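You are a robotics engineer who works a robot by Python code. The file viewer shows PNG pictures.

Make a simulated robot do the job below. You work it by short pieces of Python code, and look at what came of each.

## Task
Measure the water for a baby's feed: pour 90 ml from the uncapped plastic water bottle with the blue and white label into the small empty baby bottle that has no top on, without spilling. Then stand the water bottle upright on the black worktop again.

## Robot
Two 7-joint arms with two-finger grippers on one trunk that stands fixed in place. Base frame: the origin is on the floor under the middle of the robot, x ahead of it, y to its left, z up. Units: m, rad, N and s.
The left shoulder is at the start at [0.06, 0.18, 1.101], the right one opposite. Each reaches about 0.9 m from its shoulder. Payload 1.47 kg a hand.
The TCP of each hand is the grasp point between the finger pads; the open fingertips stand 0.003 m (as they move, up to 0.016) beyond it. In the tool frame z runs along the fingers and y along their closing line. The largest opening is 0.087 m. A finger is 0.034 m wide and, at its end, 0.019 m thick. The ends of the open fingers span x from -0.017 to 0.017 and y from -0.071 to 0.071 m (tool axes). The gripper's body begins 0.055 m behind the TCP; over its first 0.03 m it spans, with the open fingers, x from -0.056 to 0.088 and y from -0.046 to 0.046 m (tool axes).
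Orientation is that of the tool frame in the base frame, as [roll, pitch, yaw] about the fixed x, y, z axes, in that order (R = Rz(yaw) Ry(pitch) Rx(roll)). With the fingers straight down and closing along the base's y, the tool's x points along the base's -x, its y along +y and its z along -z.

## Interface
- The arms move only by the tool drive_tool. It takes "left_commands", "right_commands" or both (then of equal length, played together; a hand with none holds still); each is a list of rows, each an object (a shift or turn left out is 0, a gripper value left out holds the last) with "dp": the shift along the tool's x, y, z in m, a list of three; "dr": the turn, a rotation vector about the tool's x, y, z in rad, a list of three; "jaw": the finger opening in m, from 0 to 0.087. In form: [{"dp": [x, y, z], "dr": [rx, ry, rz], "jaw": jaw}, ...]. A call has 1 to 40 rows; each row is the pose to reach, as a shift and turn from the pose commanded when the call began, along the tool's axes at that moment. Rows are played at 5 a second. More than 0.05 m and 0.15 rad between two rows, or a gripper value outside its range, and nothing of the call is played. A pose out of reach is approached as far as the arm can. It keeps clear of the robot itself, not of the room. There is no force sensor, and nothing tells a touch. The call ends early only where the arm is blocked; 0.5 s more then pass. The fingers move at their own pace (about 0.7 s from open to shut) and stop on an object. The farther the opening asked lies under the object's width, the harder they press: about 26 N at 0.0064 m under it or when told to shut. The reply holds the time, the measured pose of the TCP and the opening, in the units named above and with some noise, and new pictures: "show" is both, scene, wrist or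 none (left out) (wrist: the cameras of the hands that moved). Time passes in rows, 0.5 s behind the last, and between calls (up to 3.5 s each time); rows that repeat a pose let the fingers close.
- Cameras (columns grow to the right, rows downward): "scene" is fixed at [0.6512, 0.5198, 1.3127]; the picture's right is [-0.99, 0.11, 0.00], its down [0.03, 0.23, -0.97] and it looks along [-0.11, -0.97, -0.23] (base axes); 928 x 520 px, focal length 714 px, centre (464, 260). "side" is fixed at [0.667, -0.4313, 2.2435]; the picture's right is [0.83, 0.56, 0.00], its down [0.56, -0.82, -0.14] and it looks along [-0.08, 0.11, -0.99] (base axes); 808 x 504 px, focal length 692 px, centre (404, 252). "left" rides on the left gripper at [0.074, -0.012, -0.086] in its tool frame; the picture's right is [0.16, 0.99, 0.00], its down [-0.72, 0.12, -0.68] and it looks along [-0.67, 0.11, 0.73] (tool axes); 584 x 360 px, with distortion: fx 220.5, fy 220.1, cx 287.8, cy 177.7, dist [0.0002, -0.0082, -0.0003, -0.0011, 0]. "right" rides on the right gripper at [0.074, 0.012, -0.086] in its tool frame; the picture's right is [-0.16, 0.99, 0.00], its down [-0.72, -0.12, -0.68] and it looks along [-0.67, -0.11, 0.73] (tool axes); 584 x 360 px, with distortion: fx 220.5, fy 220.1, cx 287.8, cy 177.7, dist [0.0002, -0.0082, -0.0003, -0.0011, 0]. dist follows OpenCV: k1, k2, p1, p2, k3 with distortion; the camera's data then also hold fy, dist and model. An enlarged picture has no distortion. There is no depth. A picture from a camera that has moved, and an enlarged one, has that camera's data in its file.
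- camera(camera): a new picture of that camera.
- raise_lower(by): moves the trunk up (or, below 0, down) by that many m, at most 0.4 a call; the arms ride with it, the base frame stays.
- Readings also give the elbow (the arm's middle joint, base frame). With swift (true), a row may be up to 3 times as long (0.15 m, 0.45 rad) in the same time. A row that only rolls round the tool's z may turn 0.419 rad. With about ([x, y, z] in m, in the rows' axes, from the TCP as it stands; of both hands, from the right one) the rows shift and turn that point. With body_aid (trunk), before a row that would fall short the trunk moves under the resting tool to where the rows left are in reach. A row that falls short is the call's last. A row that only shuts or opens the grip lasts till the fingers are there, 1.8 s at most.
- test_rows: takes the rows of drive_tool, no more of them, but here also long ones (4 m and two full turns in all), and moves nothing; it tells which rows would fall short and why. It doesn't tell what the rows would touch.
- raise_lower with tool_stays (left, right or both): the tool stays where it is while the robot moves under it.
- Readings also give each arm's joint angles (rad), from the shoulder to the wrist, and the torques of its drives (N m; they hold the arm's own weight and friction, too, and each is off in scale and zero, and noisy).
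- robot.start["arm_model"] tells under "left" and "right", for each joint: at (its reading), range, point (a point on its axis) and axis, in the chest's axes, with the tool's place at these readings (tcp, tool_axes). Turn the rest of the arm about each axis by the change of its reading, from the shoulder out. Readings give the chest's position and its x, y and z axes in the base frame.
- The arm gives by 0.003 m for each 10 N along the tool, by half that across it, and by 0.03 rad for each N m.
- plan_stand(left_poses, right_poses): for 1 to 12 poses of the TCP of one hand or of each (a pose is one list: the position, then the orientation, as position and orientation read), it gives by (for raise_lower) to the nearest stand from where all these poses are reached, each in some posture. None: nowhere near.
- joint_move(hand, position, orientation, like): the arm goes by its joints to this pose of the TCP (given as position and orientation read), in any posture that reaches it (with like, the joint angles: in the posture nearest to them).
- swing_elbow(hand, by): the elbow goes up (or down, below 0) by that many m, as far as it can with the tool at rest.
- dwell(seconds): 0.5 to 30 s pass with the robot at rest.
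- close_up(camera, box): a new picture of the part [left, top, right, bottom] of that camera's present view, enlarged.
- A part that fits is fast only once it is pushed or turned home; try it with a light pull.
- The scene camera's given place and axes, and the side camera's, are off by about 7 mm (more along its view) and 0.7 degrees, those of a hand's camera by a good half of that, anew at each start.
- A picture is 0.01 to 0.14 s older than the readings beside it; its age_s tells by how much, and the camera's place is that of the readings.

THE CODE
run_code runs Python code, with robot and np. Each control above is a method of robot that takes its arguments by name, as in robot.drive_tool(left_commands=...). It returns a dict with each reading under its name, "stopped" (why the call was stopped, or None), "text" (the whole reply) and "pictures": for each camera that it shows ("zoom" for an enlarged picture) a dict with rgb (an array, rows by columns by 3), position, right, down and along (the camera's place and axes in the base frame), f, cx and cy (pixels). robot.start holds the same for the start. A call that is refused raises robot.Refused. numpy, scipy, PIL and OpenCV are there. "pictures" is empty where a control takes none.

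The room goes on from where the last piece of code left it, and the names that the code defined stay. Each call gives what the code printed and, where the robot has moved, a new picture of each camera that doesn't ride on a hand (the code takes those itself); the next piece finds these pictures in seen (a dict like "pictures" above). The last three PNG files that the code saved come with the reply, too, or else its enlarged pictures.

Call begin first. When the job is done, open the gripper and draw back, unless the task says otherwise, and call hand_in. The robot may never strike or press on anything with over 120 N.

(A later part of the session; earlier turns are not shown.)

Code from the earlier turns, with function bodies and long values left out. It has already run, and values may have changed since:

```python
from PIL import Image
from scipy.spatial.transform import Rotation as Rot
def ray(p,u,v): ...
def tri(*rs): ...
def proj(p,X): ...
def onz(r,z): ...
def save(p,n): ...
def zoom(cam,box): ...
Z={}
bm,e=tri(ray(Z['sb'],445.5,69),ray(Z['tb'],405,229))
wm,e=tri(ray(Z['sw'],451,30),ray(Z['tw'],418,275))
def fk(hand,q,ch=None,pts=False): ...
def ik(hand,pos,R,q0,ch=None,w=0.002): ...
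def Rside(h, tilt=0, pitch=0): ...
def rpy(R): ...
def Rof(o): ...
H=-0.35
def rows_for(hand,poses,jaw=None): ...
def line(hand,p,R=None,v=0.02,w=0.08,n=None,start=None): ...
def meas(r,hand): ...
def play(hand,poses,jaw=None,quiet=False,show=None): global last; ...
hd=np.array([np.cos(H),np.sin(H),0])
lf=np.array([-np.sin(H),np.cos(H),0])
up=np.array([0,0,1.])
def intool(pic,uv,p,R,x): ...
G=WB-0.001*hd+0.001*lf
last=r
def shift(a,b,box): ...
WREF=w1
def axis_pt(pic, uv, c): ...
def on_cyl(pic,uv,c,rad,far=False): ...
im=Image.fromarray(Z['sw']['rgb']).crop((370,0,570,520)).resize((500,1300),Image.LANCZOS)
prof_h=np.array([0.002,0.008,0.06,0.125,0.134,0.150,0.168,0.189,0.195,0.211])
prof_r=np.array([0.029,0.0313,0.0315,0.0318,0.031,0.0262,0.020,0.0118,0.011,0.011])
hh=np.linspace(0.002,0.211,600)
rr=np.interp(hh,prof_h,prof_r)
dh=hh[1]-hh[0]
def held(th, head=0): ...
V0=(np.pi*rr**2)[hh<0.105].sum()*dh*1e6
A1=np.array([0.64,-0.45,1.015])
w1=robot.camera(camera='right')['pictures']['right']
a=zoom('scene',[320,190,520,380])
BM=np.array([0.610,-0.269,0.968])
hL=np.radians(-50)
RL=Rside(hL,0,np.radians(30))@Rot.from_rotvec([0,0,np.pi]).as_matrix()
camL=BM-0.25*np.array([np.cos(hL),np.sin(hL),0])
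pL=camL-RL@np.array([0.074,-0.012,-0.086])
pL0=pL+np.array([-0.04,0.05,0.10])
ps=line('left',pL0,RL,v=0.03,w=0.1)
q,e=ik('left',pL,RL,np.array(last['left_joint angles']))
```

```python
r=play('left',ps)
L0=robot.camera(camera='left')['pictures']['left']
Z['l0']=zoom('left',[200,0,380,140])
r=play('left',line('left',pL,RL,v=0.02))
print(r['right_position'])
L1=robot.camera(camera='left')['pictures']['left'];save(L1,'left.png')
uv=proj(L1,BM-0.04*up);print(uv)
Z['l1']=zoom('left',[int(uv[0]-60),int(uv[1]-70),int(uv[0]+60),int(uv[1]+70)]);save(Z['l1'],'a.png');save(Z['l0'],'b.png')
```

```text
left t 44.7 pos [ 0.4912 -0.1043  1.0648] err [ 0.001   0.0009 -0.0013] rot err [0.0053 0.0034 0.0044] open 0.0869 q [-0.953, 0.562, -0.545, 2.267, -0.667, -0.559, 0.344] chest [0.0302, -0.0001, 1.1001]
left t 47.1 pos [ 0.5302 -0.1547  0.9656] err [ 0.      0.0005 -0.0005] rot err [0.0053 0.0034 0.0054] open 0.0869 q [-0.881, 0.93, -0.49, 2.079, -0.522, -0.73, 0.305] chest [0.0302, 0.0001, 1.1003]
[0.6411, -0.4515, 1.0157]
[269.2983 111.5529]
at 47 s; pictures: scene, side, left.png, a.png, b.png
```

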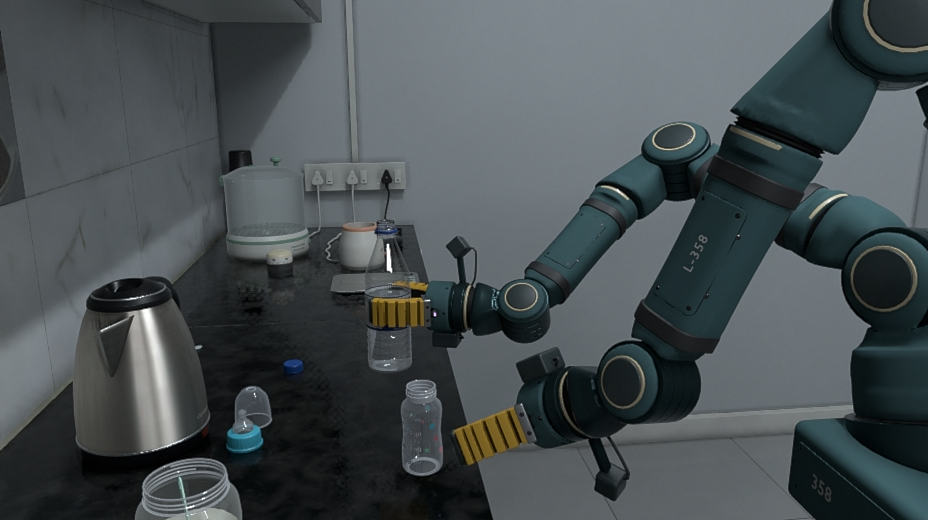

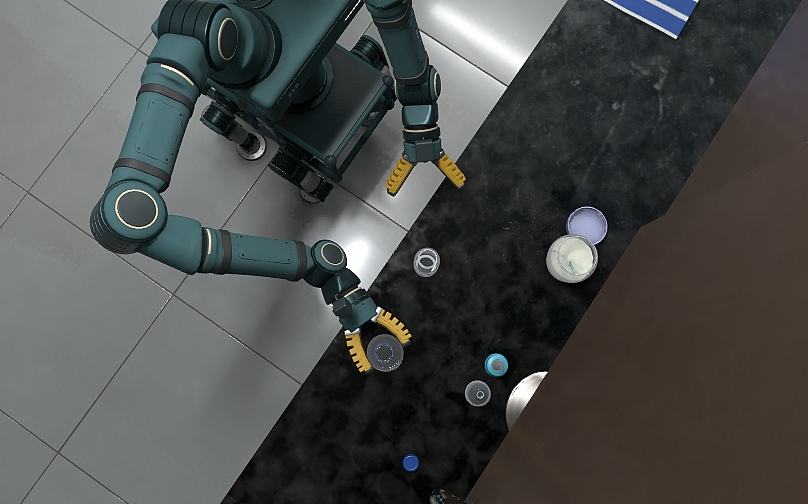

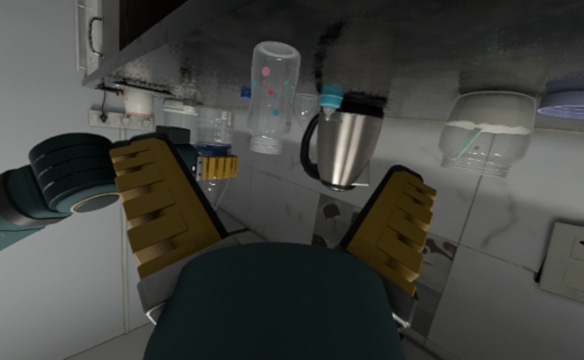

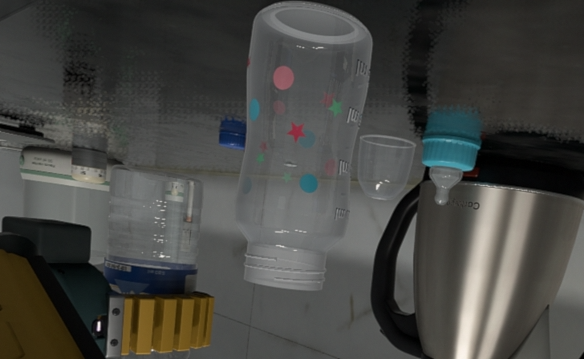

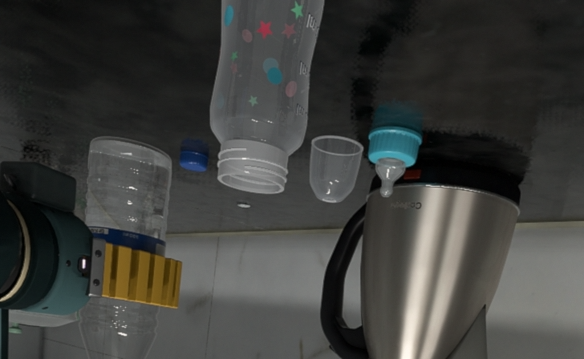

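```python
LIP=np.array([0.116,-0.0125,0.001])
BM=np.array([0.610,-0.267,0.968])
def pourpose(deg,L):
    R=Rside(H,np.radians(deg));return np.array(L)-R@LIP,R
def tilt_of(r):
    p,R=meas(r,'right');return np.degrees(np.arccos(R[2,0]))
def lip_of(r):
    p,R=meas(r,'right');return p+R@LIP
Lp=BM-0.008*lf+0.035*up
pp,RR=pourpose(68,Lp)
ps=line('right',pp,RR,n=36)
print(robot.test_rows(right_commands=rows_for('right',ps+[pourpose(88,BM+0.01*up)]))['text'])
r=play('right',ps);print(tilt_of(r),lip_of(r))
def look(tag=None,wide=False):
    a=zoom('scene',[375,340,465,480] if wide else [380,345,465,410]);b=zoom('side',[385,225,470,310]);c=zoom('left',[215,115,315,200])
    save(a,'a.png');save(b,'b.png');save(c['rgb'][::-1,::-1],'c.png')
    if tag: Z[tag]=(a,b,c)
    return a,b,c
look('p68')
w1=robot.camera(camera='right')['pictures']['right'];print(shift(WREF,w1,(250,185,360,250)))
```

```text
every row is in reach
right t 54.6 pos [ 0.5685 -0.3793  0.9717] err [0.0007 0.0003 0.0006] rot err [ 0.0039  0.0017 -0.0006] open 0.0599 q [0.902, 0.799, 0.485, 2.229, -0.246, -1.438, 1.337] chest [0.0303, 0.0001, 1.1003]
67.82653332843714 [ 0.608  -0.2744  1.0039]
((0.07056440277074927, 0.20688431870928525), 0.7561639719815166)
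at 55 s; pictures: scene, side, a.png, b.png, c.png
```

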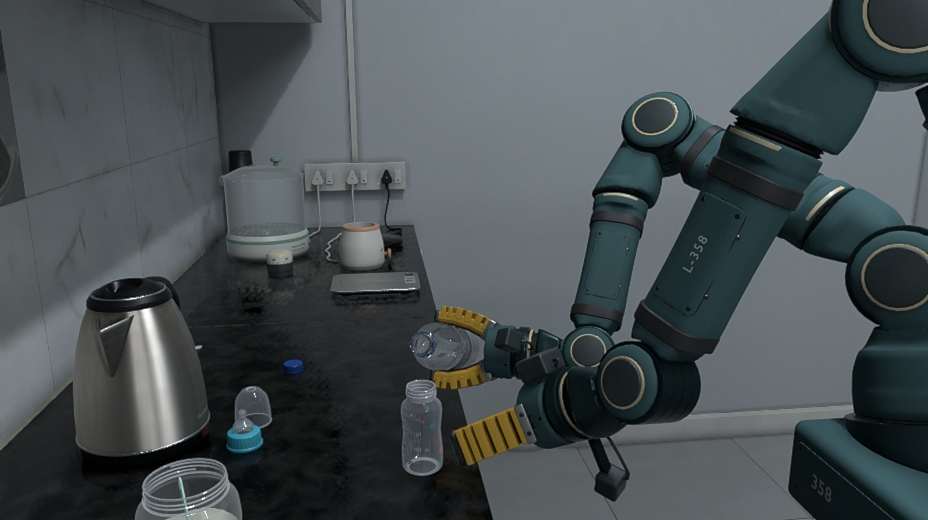

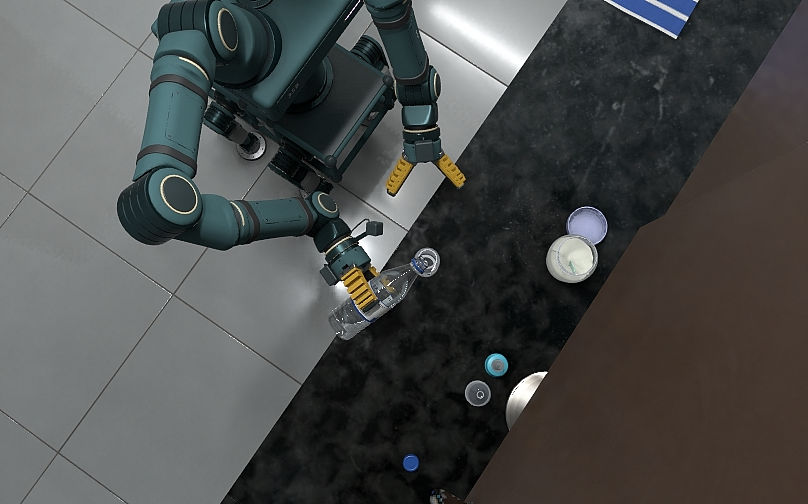

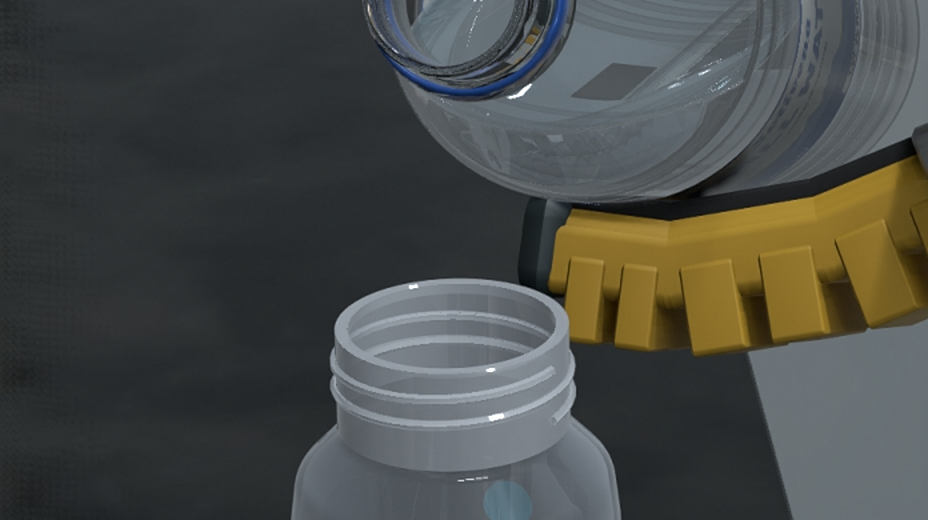

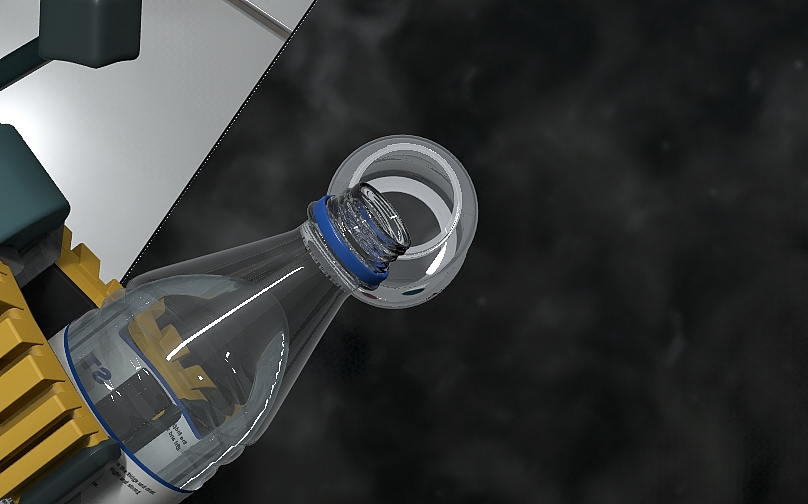

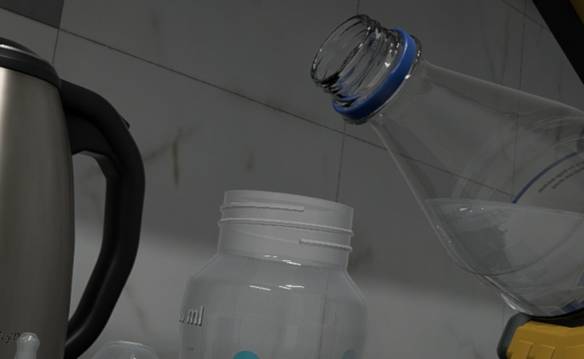

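```python
a,b,c=Z['p68']
def fl(u,v): return (583-u,359-v)
def rel(pics,lip,mouth):
    # offset of lip from mouth, each camera re-anchored on the mouth
    M,e=tri(*[ray(p,*m) for p,m in zip(pics,mouth)])
    rs=[]
    for p,l,m in zip(pics,lip,mouth):
        o,d=ray(p,*m);off=(M-o)-((M-o)@d)*d
        o2,d2=ray(p,*l);rs.append((o2+off,d2))
    X,e2=tri(*rs);D=X-M
    print('mouth',M,e,'lip-mouth: along pour %.4f, along tool z %.4f, up %.4f'%(D@lf,D@hd,D[2]),e2)
    return D
D=rel([a,b,c],[(445,80),(392,211),fl(318,86)],[(452,324),(405,200),fl(288,200)])
print(lip_of(last)-BM)
print('water edge',tri(ray(c,*fl(425,203)),ray(b,265,292)))
```

```text
mouth [ 0.6132 -0.2719  0.9707] [0.0024, 0.0018, 0.0025] lip-mouth: along pour -0.0084, along tool z 0.0035, up 0.0346 [0.0006, 0.0004, 0.0009]
[-0.002  -0.0074  0.0359]
water edge (array([ 0.5969, -0.3206,  0.9805]), [0.0043, 0.0043])
at 55 s; pictures: none, as the robot has not moved
```

```python
BM2=lip_of(last)-D;print(BM2)
def Lpt(al,z,lat=0): return BM2+al*lf+z*up+lat*hd
state={'deg':68,'L':Lp.copy()}
def go(deg,L=None,n=10,hold=0,quiet=False):
    L=state['L'] if L is None else np.array(L)
    ss=(1-np.cos(np.pi*np.arange(1,n+1)/n))/2
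    ps=[pourpose(state['deg']+(deg-state['deg'])*s,state['L']+(L-state['L'])*s) for s in ss]
    ps+= [ps[-1]]*hold
    r=play('right',ps,quiet=True);state.update(deg=deg,L=L)
    d=lip_of(r)-BM2
    if not quiet: print('t',r['t'],'cmd',round(deg,2),'tilt %.2f'%tilt_of(r),'lip along %.4f lat %.4f up %.4f'%(d@lf,d@hd,d[2]),'open',r['right_opening'])
    return r
r=go(76,Lpt(-0.004,0.016),n=14)
def look(tag=None):
    a=zoom('scene',[375,350,465,480]);b=zoom('side',[385,225,470,310]);c=zoom('left',[215,115,315,200])
    save(a,'a.png');save(b,'b.png');save(c['rgb'][::-1,::-1],'c.png')
    if tag: Z[tag]=(a,b,c)
    return a,b,c
look('p76');
```

```text
[ 0.6076 -0.2653  0.9693]
t 57.5 cmd 76 tilt 75.79 lip along -0.0040 lat 0.0008 up 0.0157 open 0.0599
at 58 s; pictures: scene, side, a.png, b.png, c.png
```

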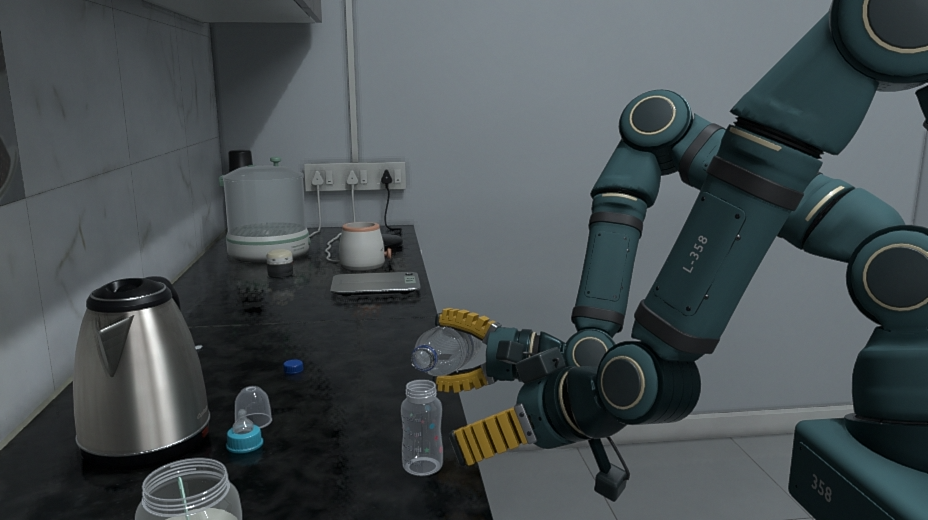

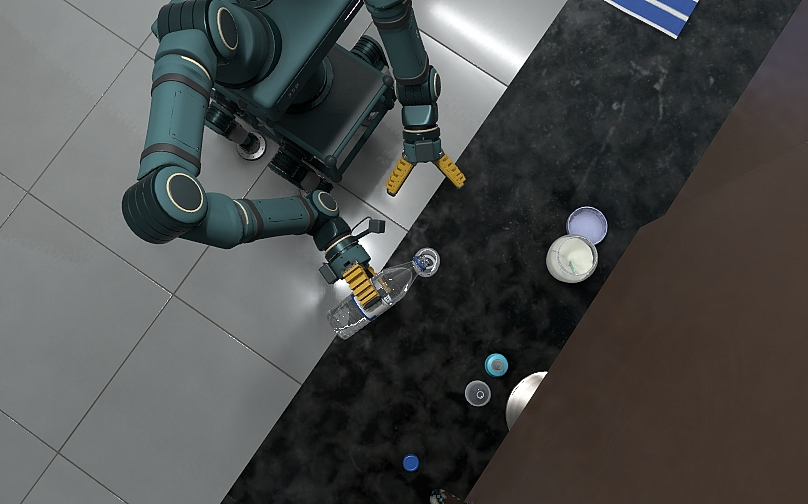

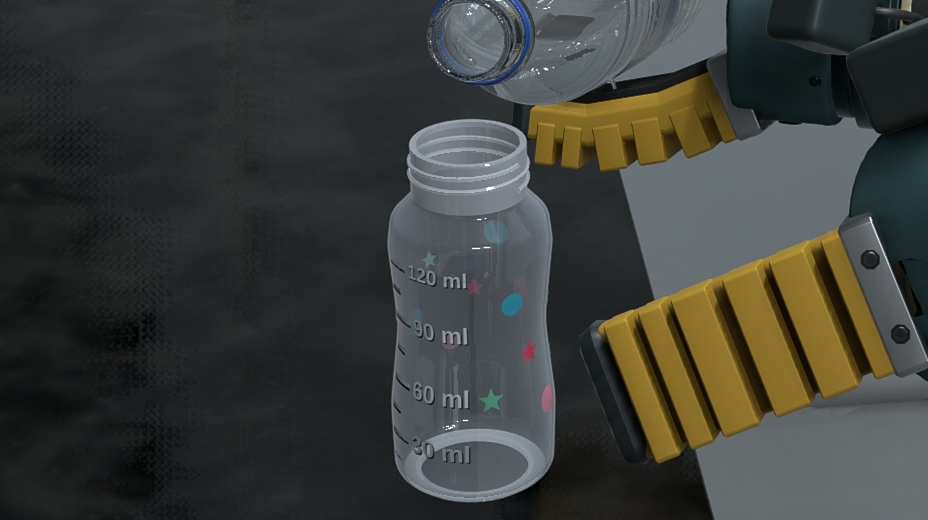

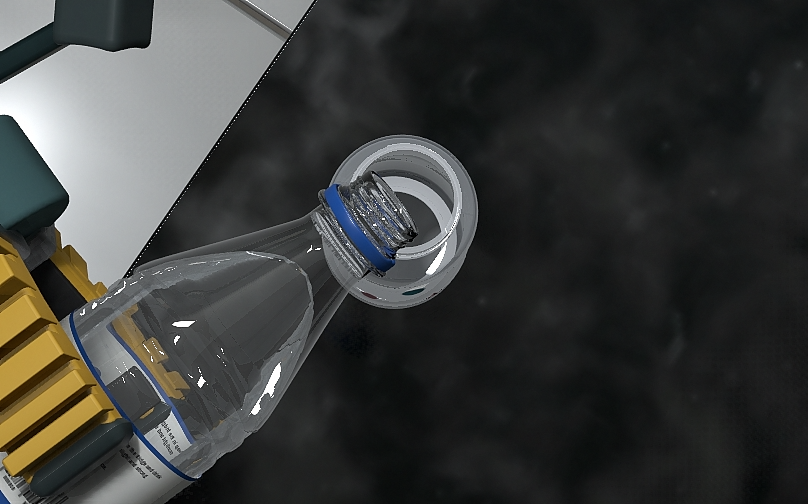

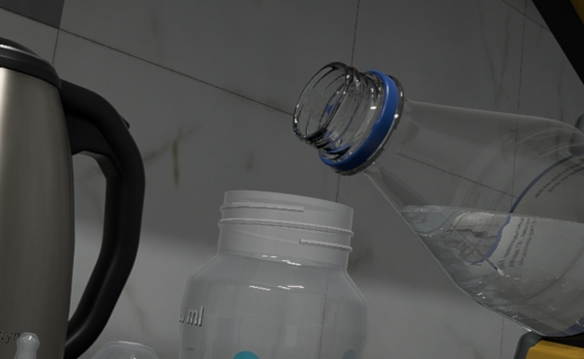

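```python
D=rel(Z['p76'],[(465,81),(399,205),fl(303,141)],[(467,143),(405,200),fl(288,200)])
r=go(80,Lpt(-0.004,0.012,-0.0005),n=14,hold=8)
look('p80');
```

```text
mouth [ 0.6133 -0.2719  0.9706] [0.0026, 0.0018, 0.0026] lip-mouth: along pour -0.0041, along tool z 0.0018, up 0.0175 [0.0004, 0.0002, 0.0005]
t 62.4 cmd 80 tilt 79.74 lip along -0.0032 lat -0.0009 up 0.0120 open 0.0599
at 62 s; pictures: scene, side, a.png, b.png, c.png
```

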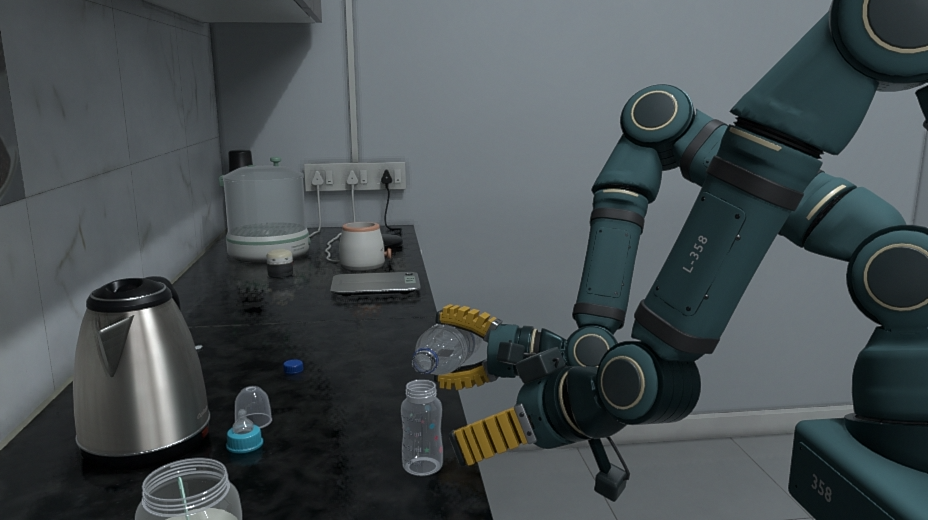

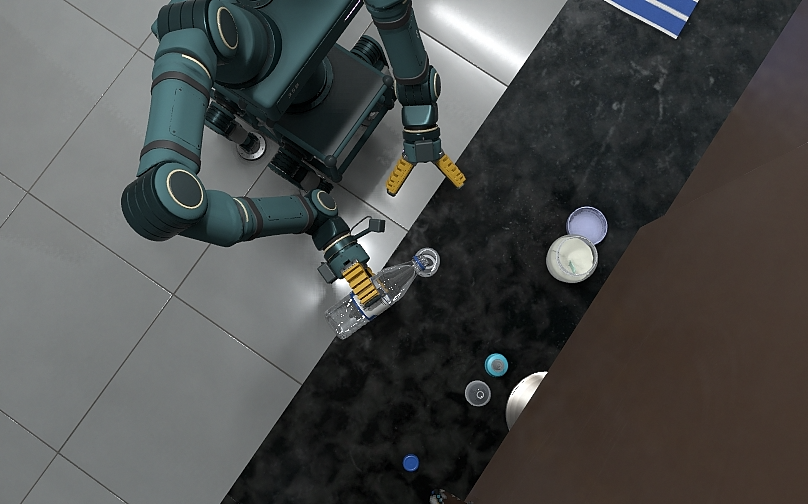

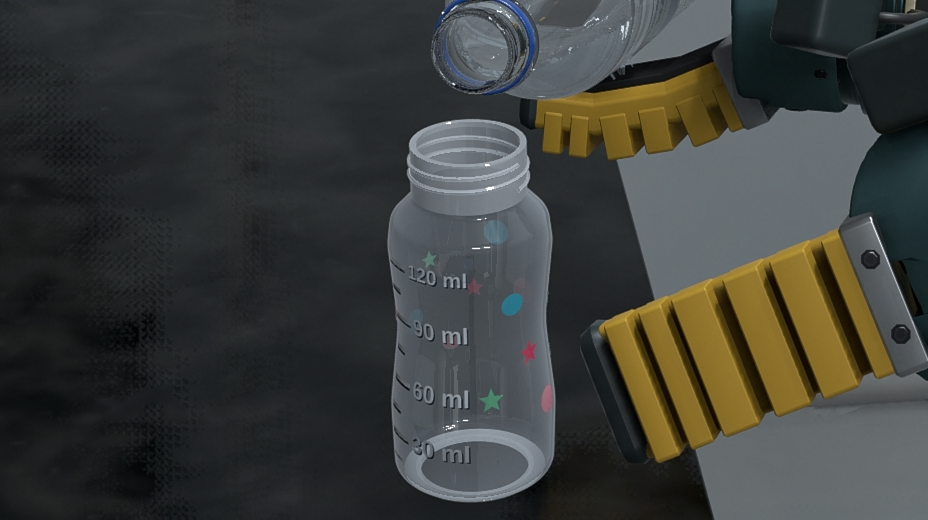

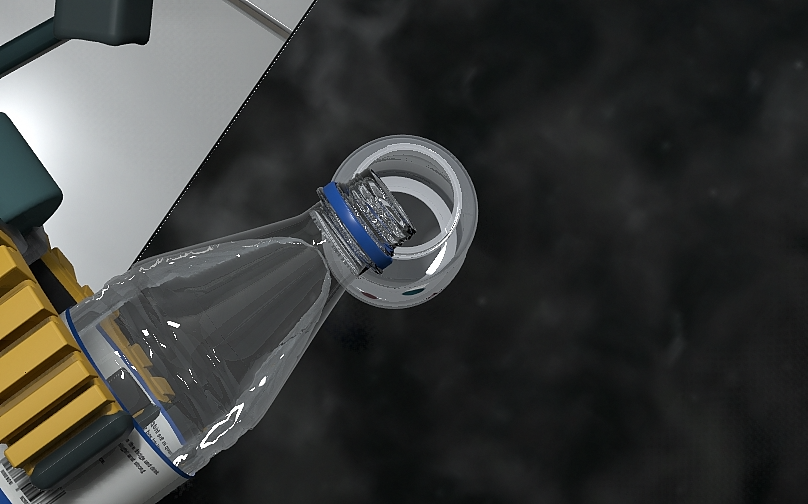

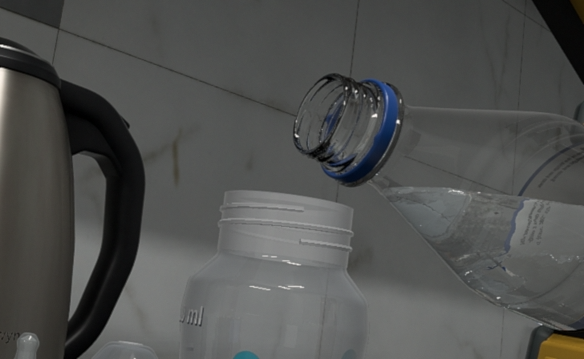

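```python
r=go(83,Lpt(-0.004,0.009,-0.001),n=16,hold=4)
look('p83');
```

```text
t 66.5 cmd 83 tilt 82.61 lip along -0.0040 lat -0.0013 up 0.0100 open 0.0599
at 67 s; pictures: scene, side, a.png, b.png, c.png
```

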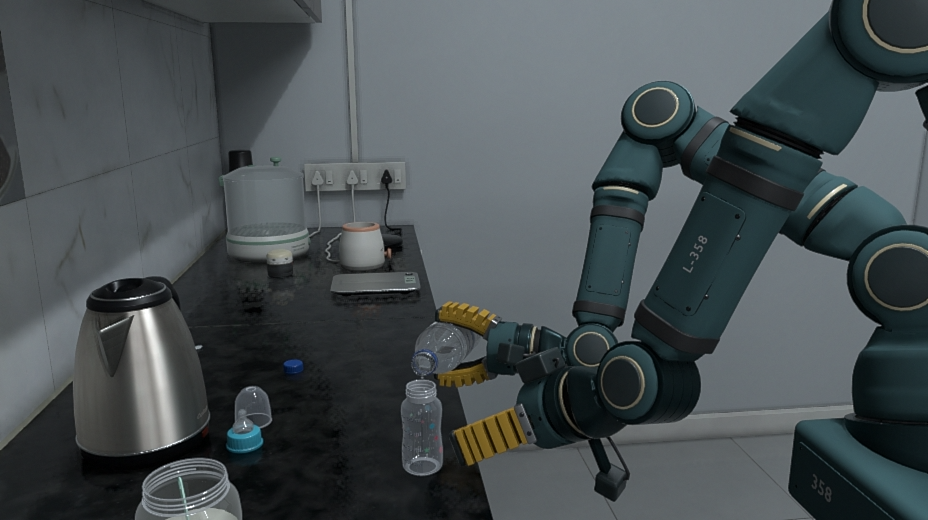

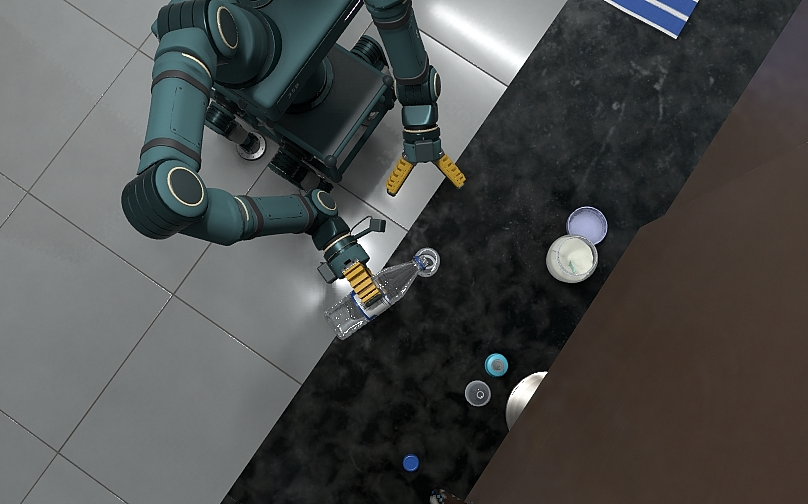

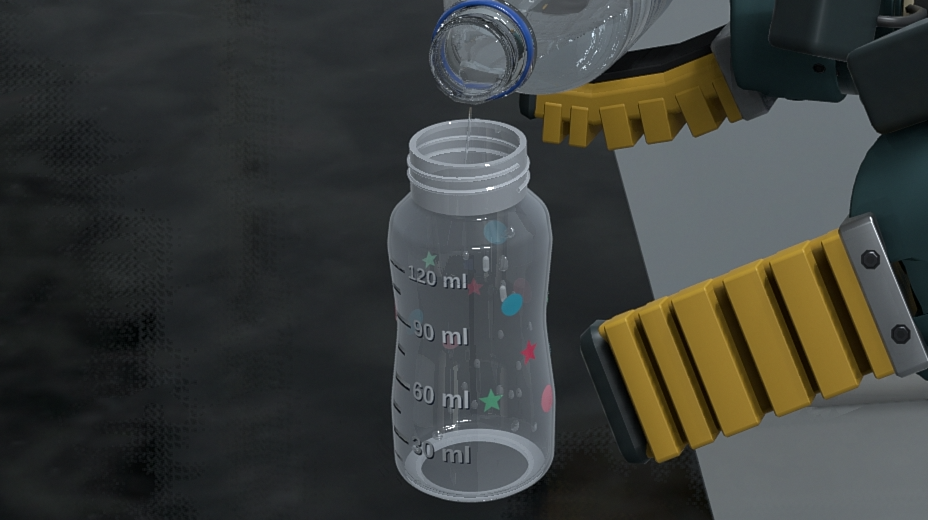

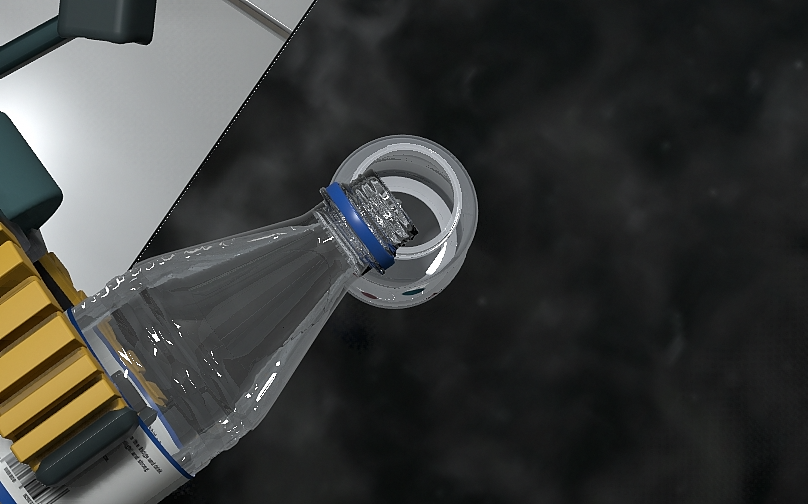

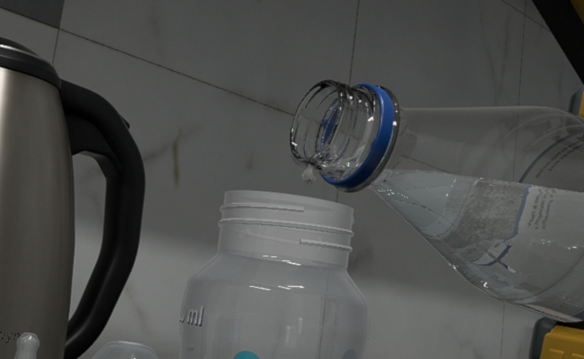

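```python
r=go(84.5,Lpt(-0.004,0.008,-0.0005),n=6,hold=4)
def look2(tag=None):
    a=zoom('scene',[375,365,465,480]);c=zoom('left',[215,35,325,175])
    save(a,'a.png');save(c['rgb'][::-1,::-1],'c.png')
    if tag: Z[tag]=(a,c)
    return a,c
look('p845');
```

```text
t 72.2 cmd 84.5 tilt 84.61 lip along -0.0038 lat -0.0002 up 0.0079 open 0.0599
at 72 s; pictures: scene, side, a.png, b.png, c.png
```

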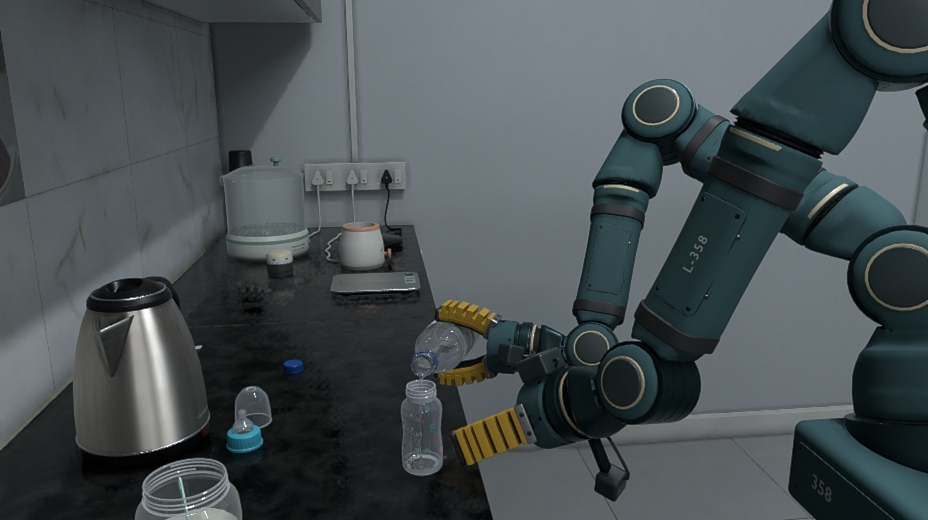

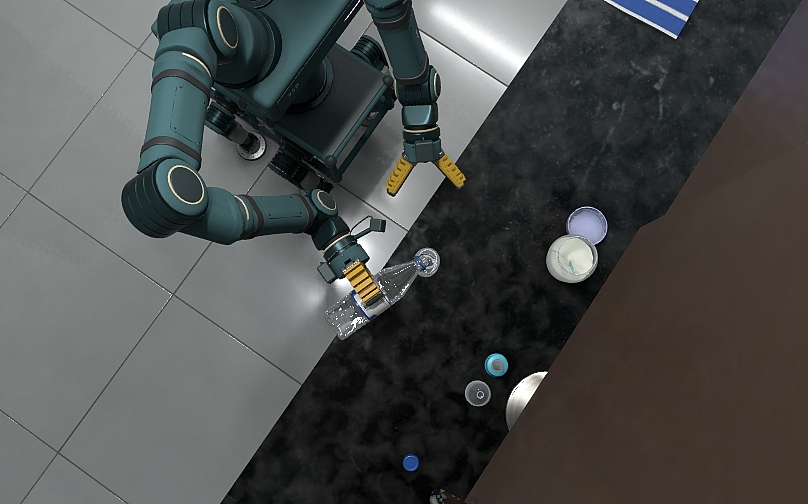

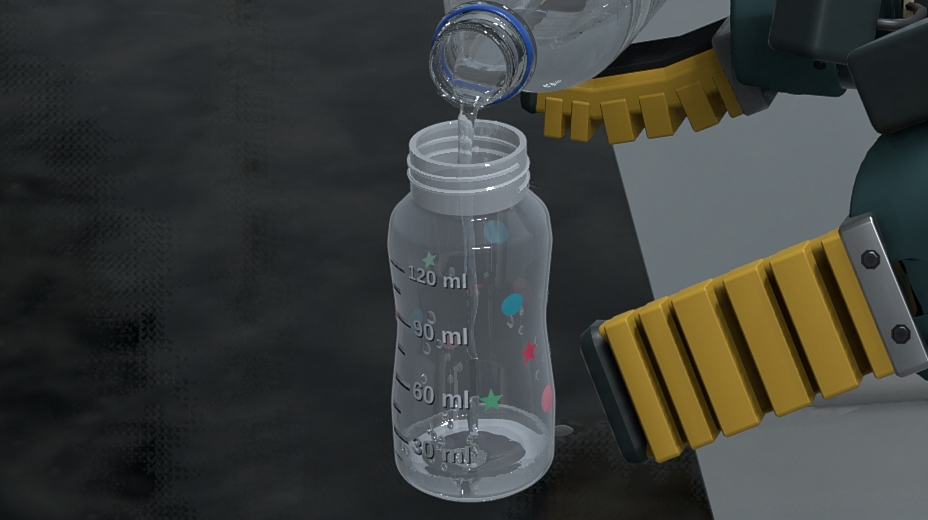

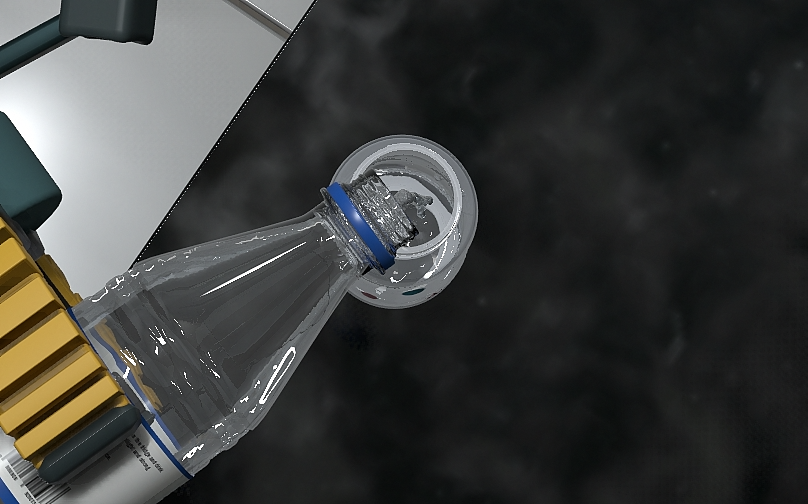

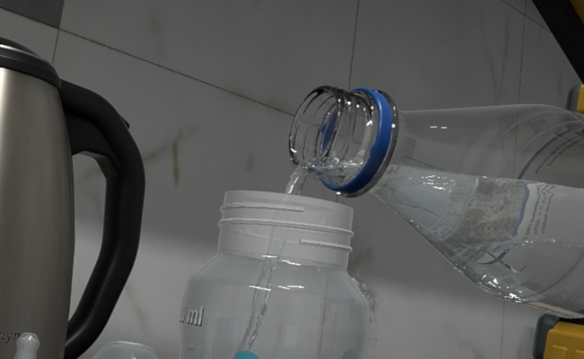

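```python
pre_stop=zoom('left',[215,115,315,200]);save(pre_stop['rgb'][::-1,::-1],'b.png')
r=go(80,Lpt(0.001,0.011,-0.0005),n=3,hold=6)
a=zoom('scene',[375,365,480,485]);c=zoom('left',[215,35,325,175])
save(a,'a.png');save(c['rgb'][::-1,::-1],'c.png');Z['stop1']=(a,c)
```

```text
t 77.9 cmd 80 tilt 79.80 lip along 0.0010 lat 0.0002 up 0.0114 open 0.0599
at 78 s; pictures: scene, side, b.png, a.png, c.png
```

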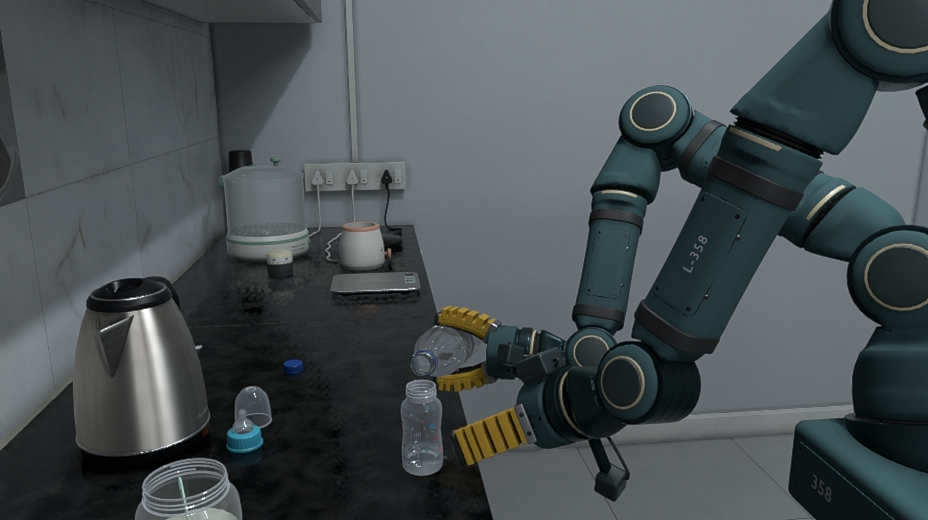

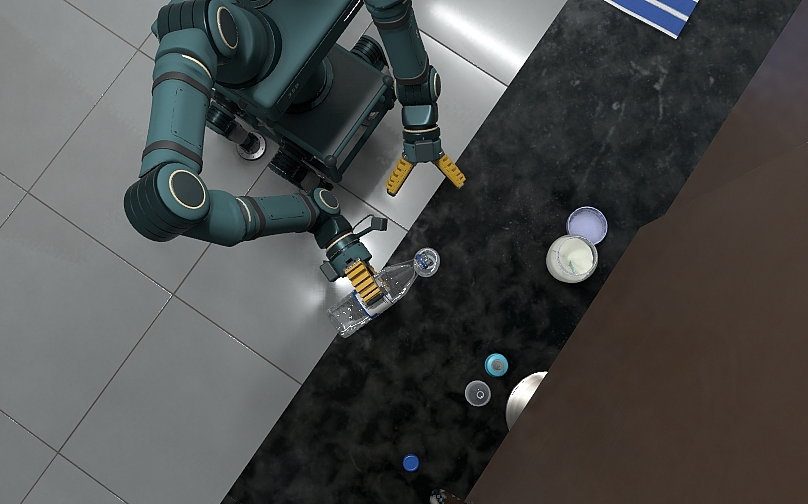

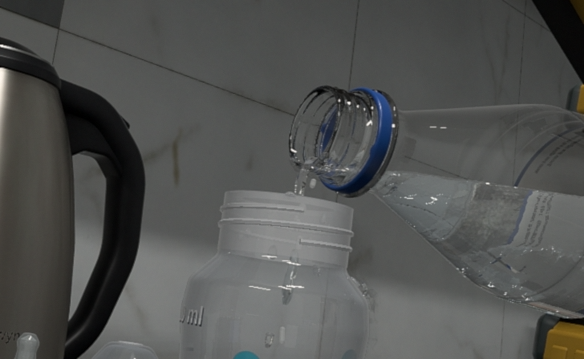

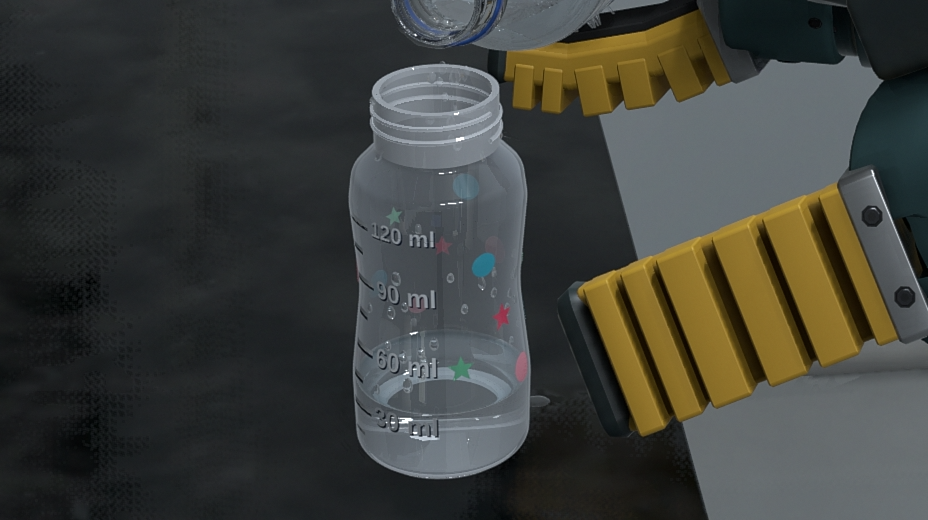

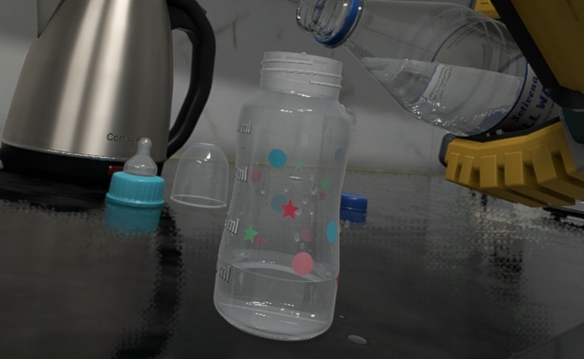

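```python
a=zoom('scene',[390,420,480,485]);save(a,'a.png');Z['d1']=a
c=zoom('left',[205,20,305,85]);save(c['rgb'][::-1,::-1],'c.png');Z['d2']=c
b=zoom('left',[225,115,305,175]);save(b['rgb'][::-1,::-1],'b.png');Z['d3']=b
a0,c0=Z['stop1']
X=onz(ray(c0,*fl(357,340)),0.862);X1=onz(ray(c0,*fl(347,338)),0.862);X2=onz(ray(c0,*fl(367,342)),0.862);print(X,np.linalg.norm(X1-X2),(X-BM2)@lf,(X-BM2)@hd)
X=onz(ray(a0,538,401),0.86);print(X,(X-bm)@lf,(X-bm)@hd)
```

```text
[ 0.5903 -0.2984  0.862 ] 0.008048717777092823 -0.0369619590913827 -0.004936102307948941
[ 0.5841 -0.2932  0.86  ] -0.028826297517714757 -0.020085227073347874
at 78 s; pictures: a.png, c.png, b.png
```

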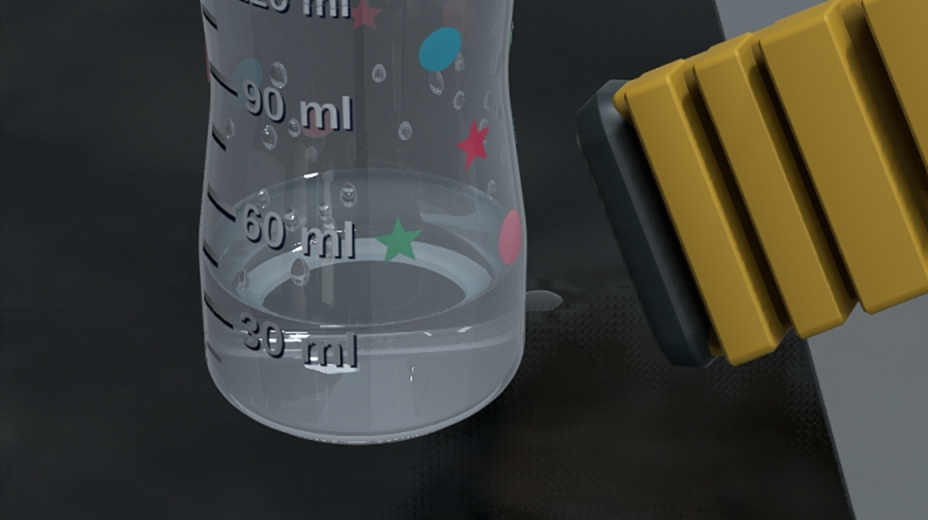

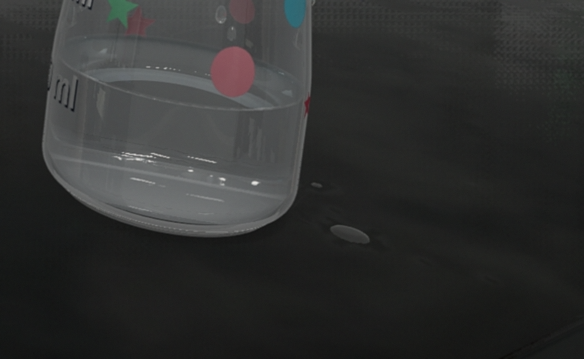

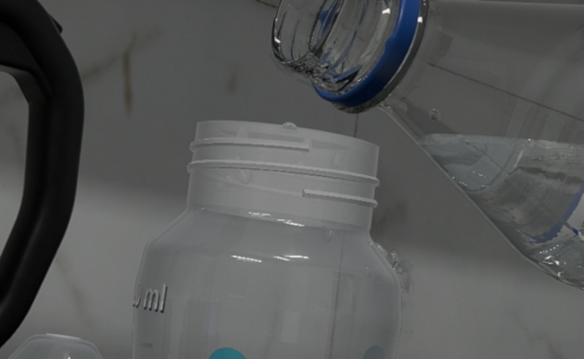

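```python
LV=zoom('scene',[377,388,467,478]);Z['lv1']=LV
def big(p,box=(330,0,650,520),k=2.5):
    im=Image.fromarray(p['rgb']).crop(box);im=im.resize((int(im.width*k),int(im.height*k)),Image.LANCZOS)
    A=np.array(im).astype(float);A=np.clip((A-40)*2.0,0,255).astype(np.uint8);return A
save(big(LV),'a.png');print(LV['f'],LV['cx'],LV['cy'])
```

```text
4127.3 706.7 -739.6
at 78 s; pictures: a.png
```

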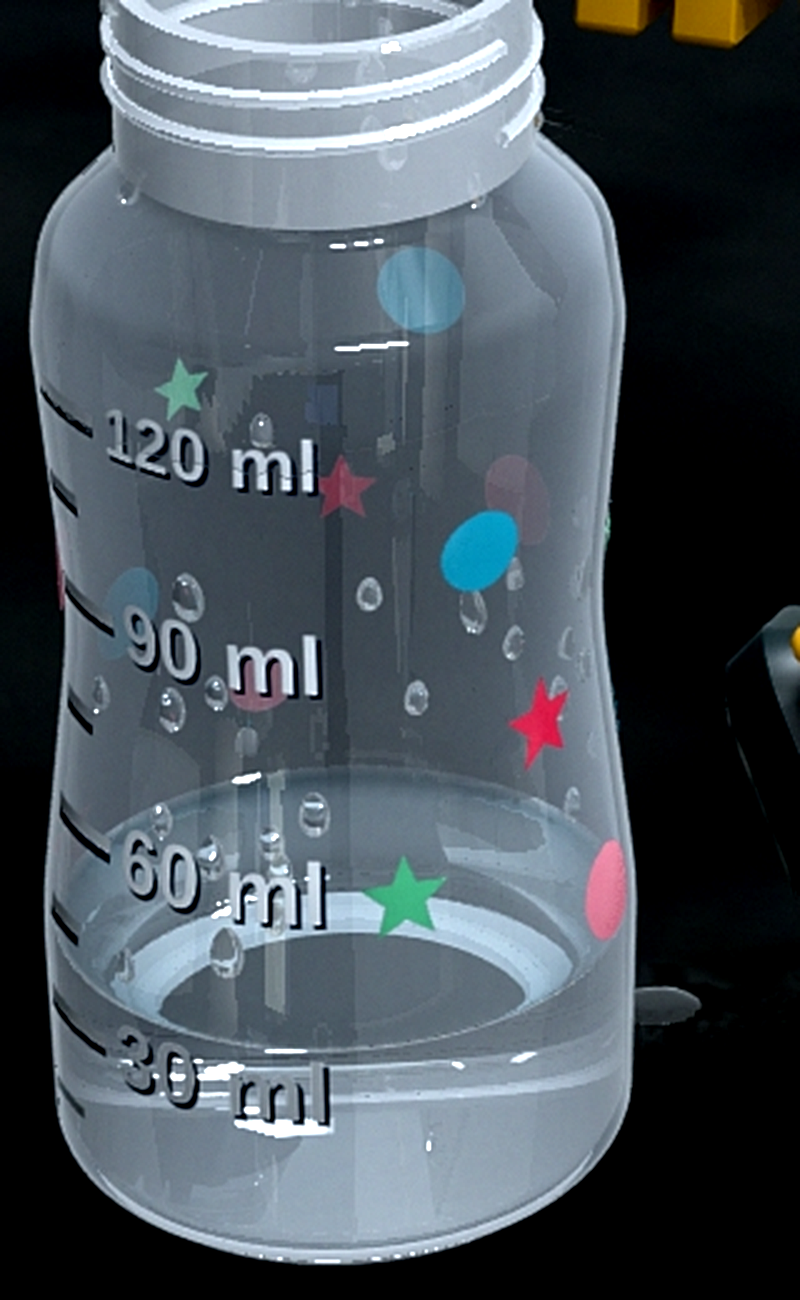

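```python
def ub(x,y): return (330+x/2.5,y/2.5)
sil=[((31,330),(625,315)),((48,460),(612,450)),((62,590),(604,580)),((60,700),(614,690)),((50,830),(629,820)),((46,930),(635,920)),((54,1080),(632,1075))]
cB=bm.copy()
S=np.array([[*axis_pt(LV,ub(*l),cB),*axis_pt(LV,ub(*r_),cB)] for l,r_ in sil]);print(S)
zs=(S[:,1]+S[:,3])/2;rs=np.abs(S[:,0]-S[:,2])/2;off=((S[:,0]+S[:,2])/2).mean();print(zs,rs,off)
n=np.array([cB[0]-LV['position'][0],cB[1]-LV['position'][1],0]);n/=np.linalg.norm(n);cB=cB+off*np.array([-n[1],n[0],0])
def rad(z): return np.interp(z,zs[::-1],rs[::-1])
def zon(pic,uv,dr=0,far=False):
    z=0.9
    for i in range(8): z=on_cyl(pic,uv,cB,rad(z)+dr,far)[2]
    return z
ticks={15:(84,1113),30:(105,1050),45:(77,940),60:(108,857),75:(92,730),90:(112,630),105:(76,510),120:(92,433)}
TV=np.array(list(ticks));TZ=np.array([zon(LV,ub(*ticks[k]),0.0002) for k in ticks]);print(dict(zip(TV,TZ.round(4))))
def vol(z): return np.interp(z,TZ,TV)
zf=zon(LV,ub(345,1052),-0.001);zb=zon(LV,ub(350,768),-0.001,True);print(zf,zb,vol(zf),vol(zb))
# flow model
ths=np.radians(np.linspace(70,95,251));HT=np.array([held(t) for t in ths]);AT=np.array([held(t,0.003)-held(t) for t in ths])/3
def sim(path,Vin,C,dt=0.02):
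    T,A=np.array(path).T;V=Vin;out=[]
    for t in np.arange(T[0],T[-1],dt):
        th=np.radians(np.interp(t,T,A));h=max(0,(V-np.interp(th,ths,HT))/np.interp(th,ths,AT));Q=C*h*h;V-=Q*dt;out.append((t,Vin-V,Q))
    return np.array(out)
path1=[(62.9,79.75),(63.7,80.1),(65.0,82.3),(65.7,82.6),(70.2,82.6),(71.4,84.6),(75.9,84.6),(76.5,80),(78,80)]
for Vin in[310,315,320,325]:
    for C in[.3,.5,.8,1.2]:
        o=sim(path1,Vin,C);print(Vin,C,[(round(np.interp(t,o[:,0],o[:,1]),1),round(np.interp(t,o[:,0],o[:,2]),1)) for t in(66.5,72.2,75.7,77.9)])
```

```text
[[ 0.0249  0.9356 -0.0244  0.9354]
 [ 0.0238  0.9238 -0.0232  0.9232]
 [ 0.0228  0.9119 -0.0225  0.9114]
 [ 0.0232  0.9019 -0.0232  0.9013]
 [ 0.0243  0.8899 -0.0244  0.8892]
 [ 0.0248  0.8807 -0.0249  0.8799]
 [ 0.0244  0.8667 -0.0245  0.8654]]
[0.9355 0.9235 0.9116 0.9016 0.8896 0.8803 0.8661] [0.0247 0.0235 0.0227 0.0232 0.0243 0.0248 0.0245] 8.300824541351812e-05
{np.int64(15): np.float64(0.8705), np.int64(30): np.float64(0.878), np.int64(45): np.float64(0.8861), np.int64(60): np.float64(0.8951), np.int64(75): np.float64(0.905), np.int64(90): np.float64(0.9153), np.int64(105): np.float64(0.9246), np.int64(120): np.float64(0.9334)}
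0.8817596009831541 0.8823346905400464 36.975992471498245 38.05071347480673
310 0.3 [(np.float64(0.2), np.float64(0.2)), (np.float64(8.4), np.float64(5.1)), (np.float64(21.2), np.float64(2.6)), (np.float64(21.9), np.float64(0.0))]
310 0.5 [(np.float64(0.3), np.float64(0.3)), (np.float64(12.6), np.float64(7.1)), (np.float64(27.9), np.float64(2.7)), (np.float64(28.6), np.float64(0.0))]
310 0.8 [(np.float64(0.5), np.float64(0.4)), (np.float64(17.5), np.float64(8.8)), (np.float64(34.0), np.float64(2.5)), (np.float64(34.5), np.float64(0.0))]
310 1.2 [(np.float64(0.7), np.float64(0.6)), (np.float64(22.4), np.float64(9.8)), (np.float64(38.6), np.float64(2.2)), (np.float64(39.1), np.float64(0.0))]
315 0.3 [(np.float64(0.5), np.float64(0.4)), (np.float64(10.8), np.float64(5.8)), (np.float64(24.9), np.float64(2.8)), (np.float64(25.6), np.float64(0.0))]
315 0.5 [(np.float64(0.9), np.float64(0.7)), (np.float64(15.8), np.float64(7.7)), (np.float64(32.2), np.float64(2.9)), (np.float64(32.9), np.float64(0.0))]
315 0.8 [(np.float64(1.3), np.float64(1.0)), (np.float64(21.4), np.float64(9.3)), (np.float64(38.7), np.float64(2.6)), (np.float64(39.2), np.float64(0.0))]
315 1.2 [(np.float64(1.9), np.float64(1.3)), (np.float64(26.8), np.float64(10.2)), (np.float64(43.5), np.float64(2.2)), (np.float64(44.0), np.float64(0.0))]
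320 0.3 [(np.float64(1.1), np.float64(0.8)), (np.float64(13.6), np.float64(6.3)), (np.float64(28.8), np.float64(3.0)), (np.float64(29.6), np.float64(0.0))]
320 0.5 [(np.float64(1.7), np.float64(1.2)), (np.float64(19.4), np.float64(8.2)), (np.float64(36.7), np.float64(3.0)), (np.float64(37.4), np.float64(0.0))]
320 0.8 [(np.float64(2.6), np.float64(1.7)), (np.float64(25.7), np.float64(9.7)), (np.float64(43.4), np.float64(2.7)), (np.float64(44.0), np.float64(0.0))]
320 1.2 [(np.float64(3.7), np.float64(2.2)), (np.float64(31.4), np.float64(10.5)), (np.float64(48.4), np.float64(2.3)), (np.float64(48.9), np.float64(0.0))]
325 0.3 [(np.float64(1.8), np.float64(1.2)), (np.float64(16.6), np.float64(6.8)), (np.float64(32.9), np.float64(3.2)), (np.float64(33.7), np.float64(0.0))]
325 0.5 [(np.float64(2.9), np.float64(1.8)), (np.float64(23.2), np.float64(8.7)), (np.float64(41.3), np.float64(3.1)), (np.float64(42.0), np.float64(0.0))]
325 0.8 [(np.float64(4.3), np.float64(2.5)), (np.float64(30.1), np.float64(10.0)), (np.float64(48.3), np.float64(2.7)), (np.float64(48.9), np.float64(0.0))]
325 1.2 [(np.float64(5.9), np.float64(3.2)), (np.float64(36.1), np.float64(10.7)), (np.float64(53.3), np.float64(2.3)), (np.float64(53.8), np.float64(0.0))]
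at 78 s; pictures: none, as the robot has not moved
```

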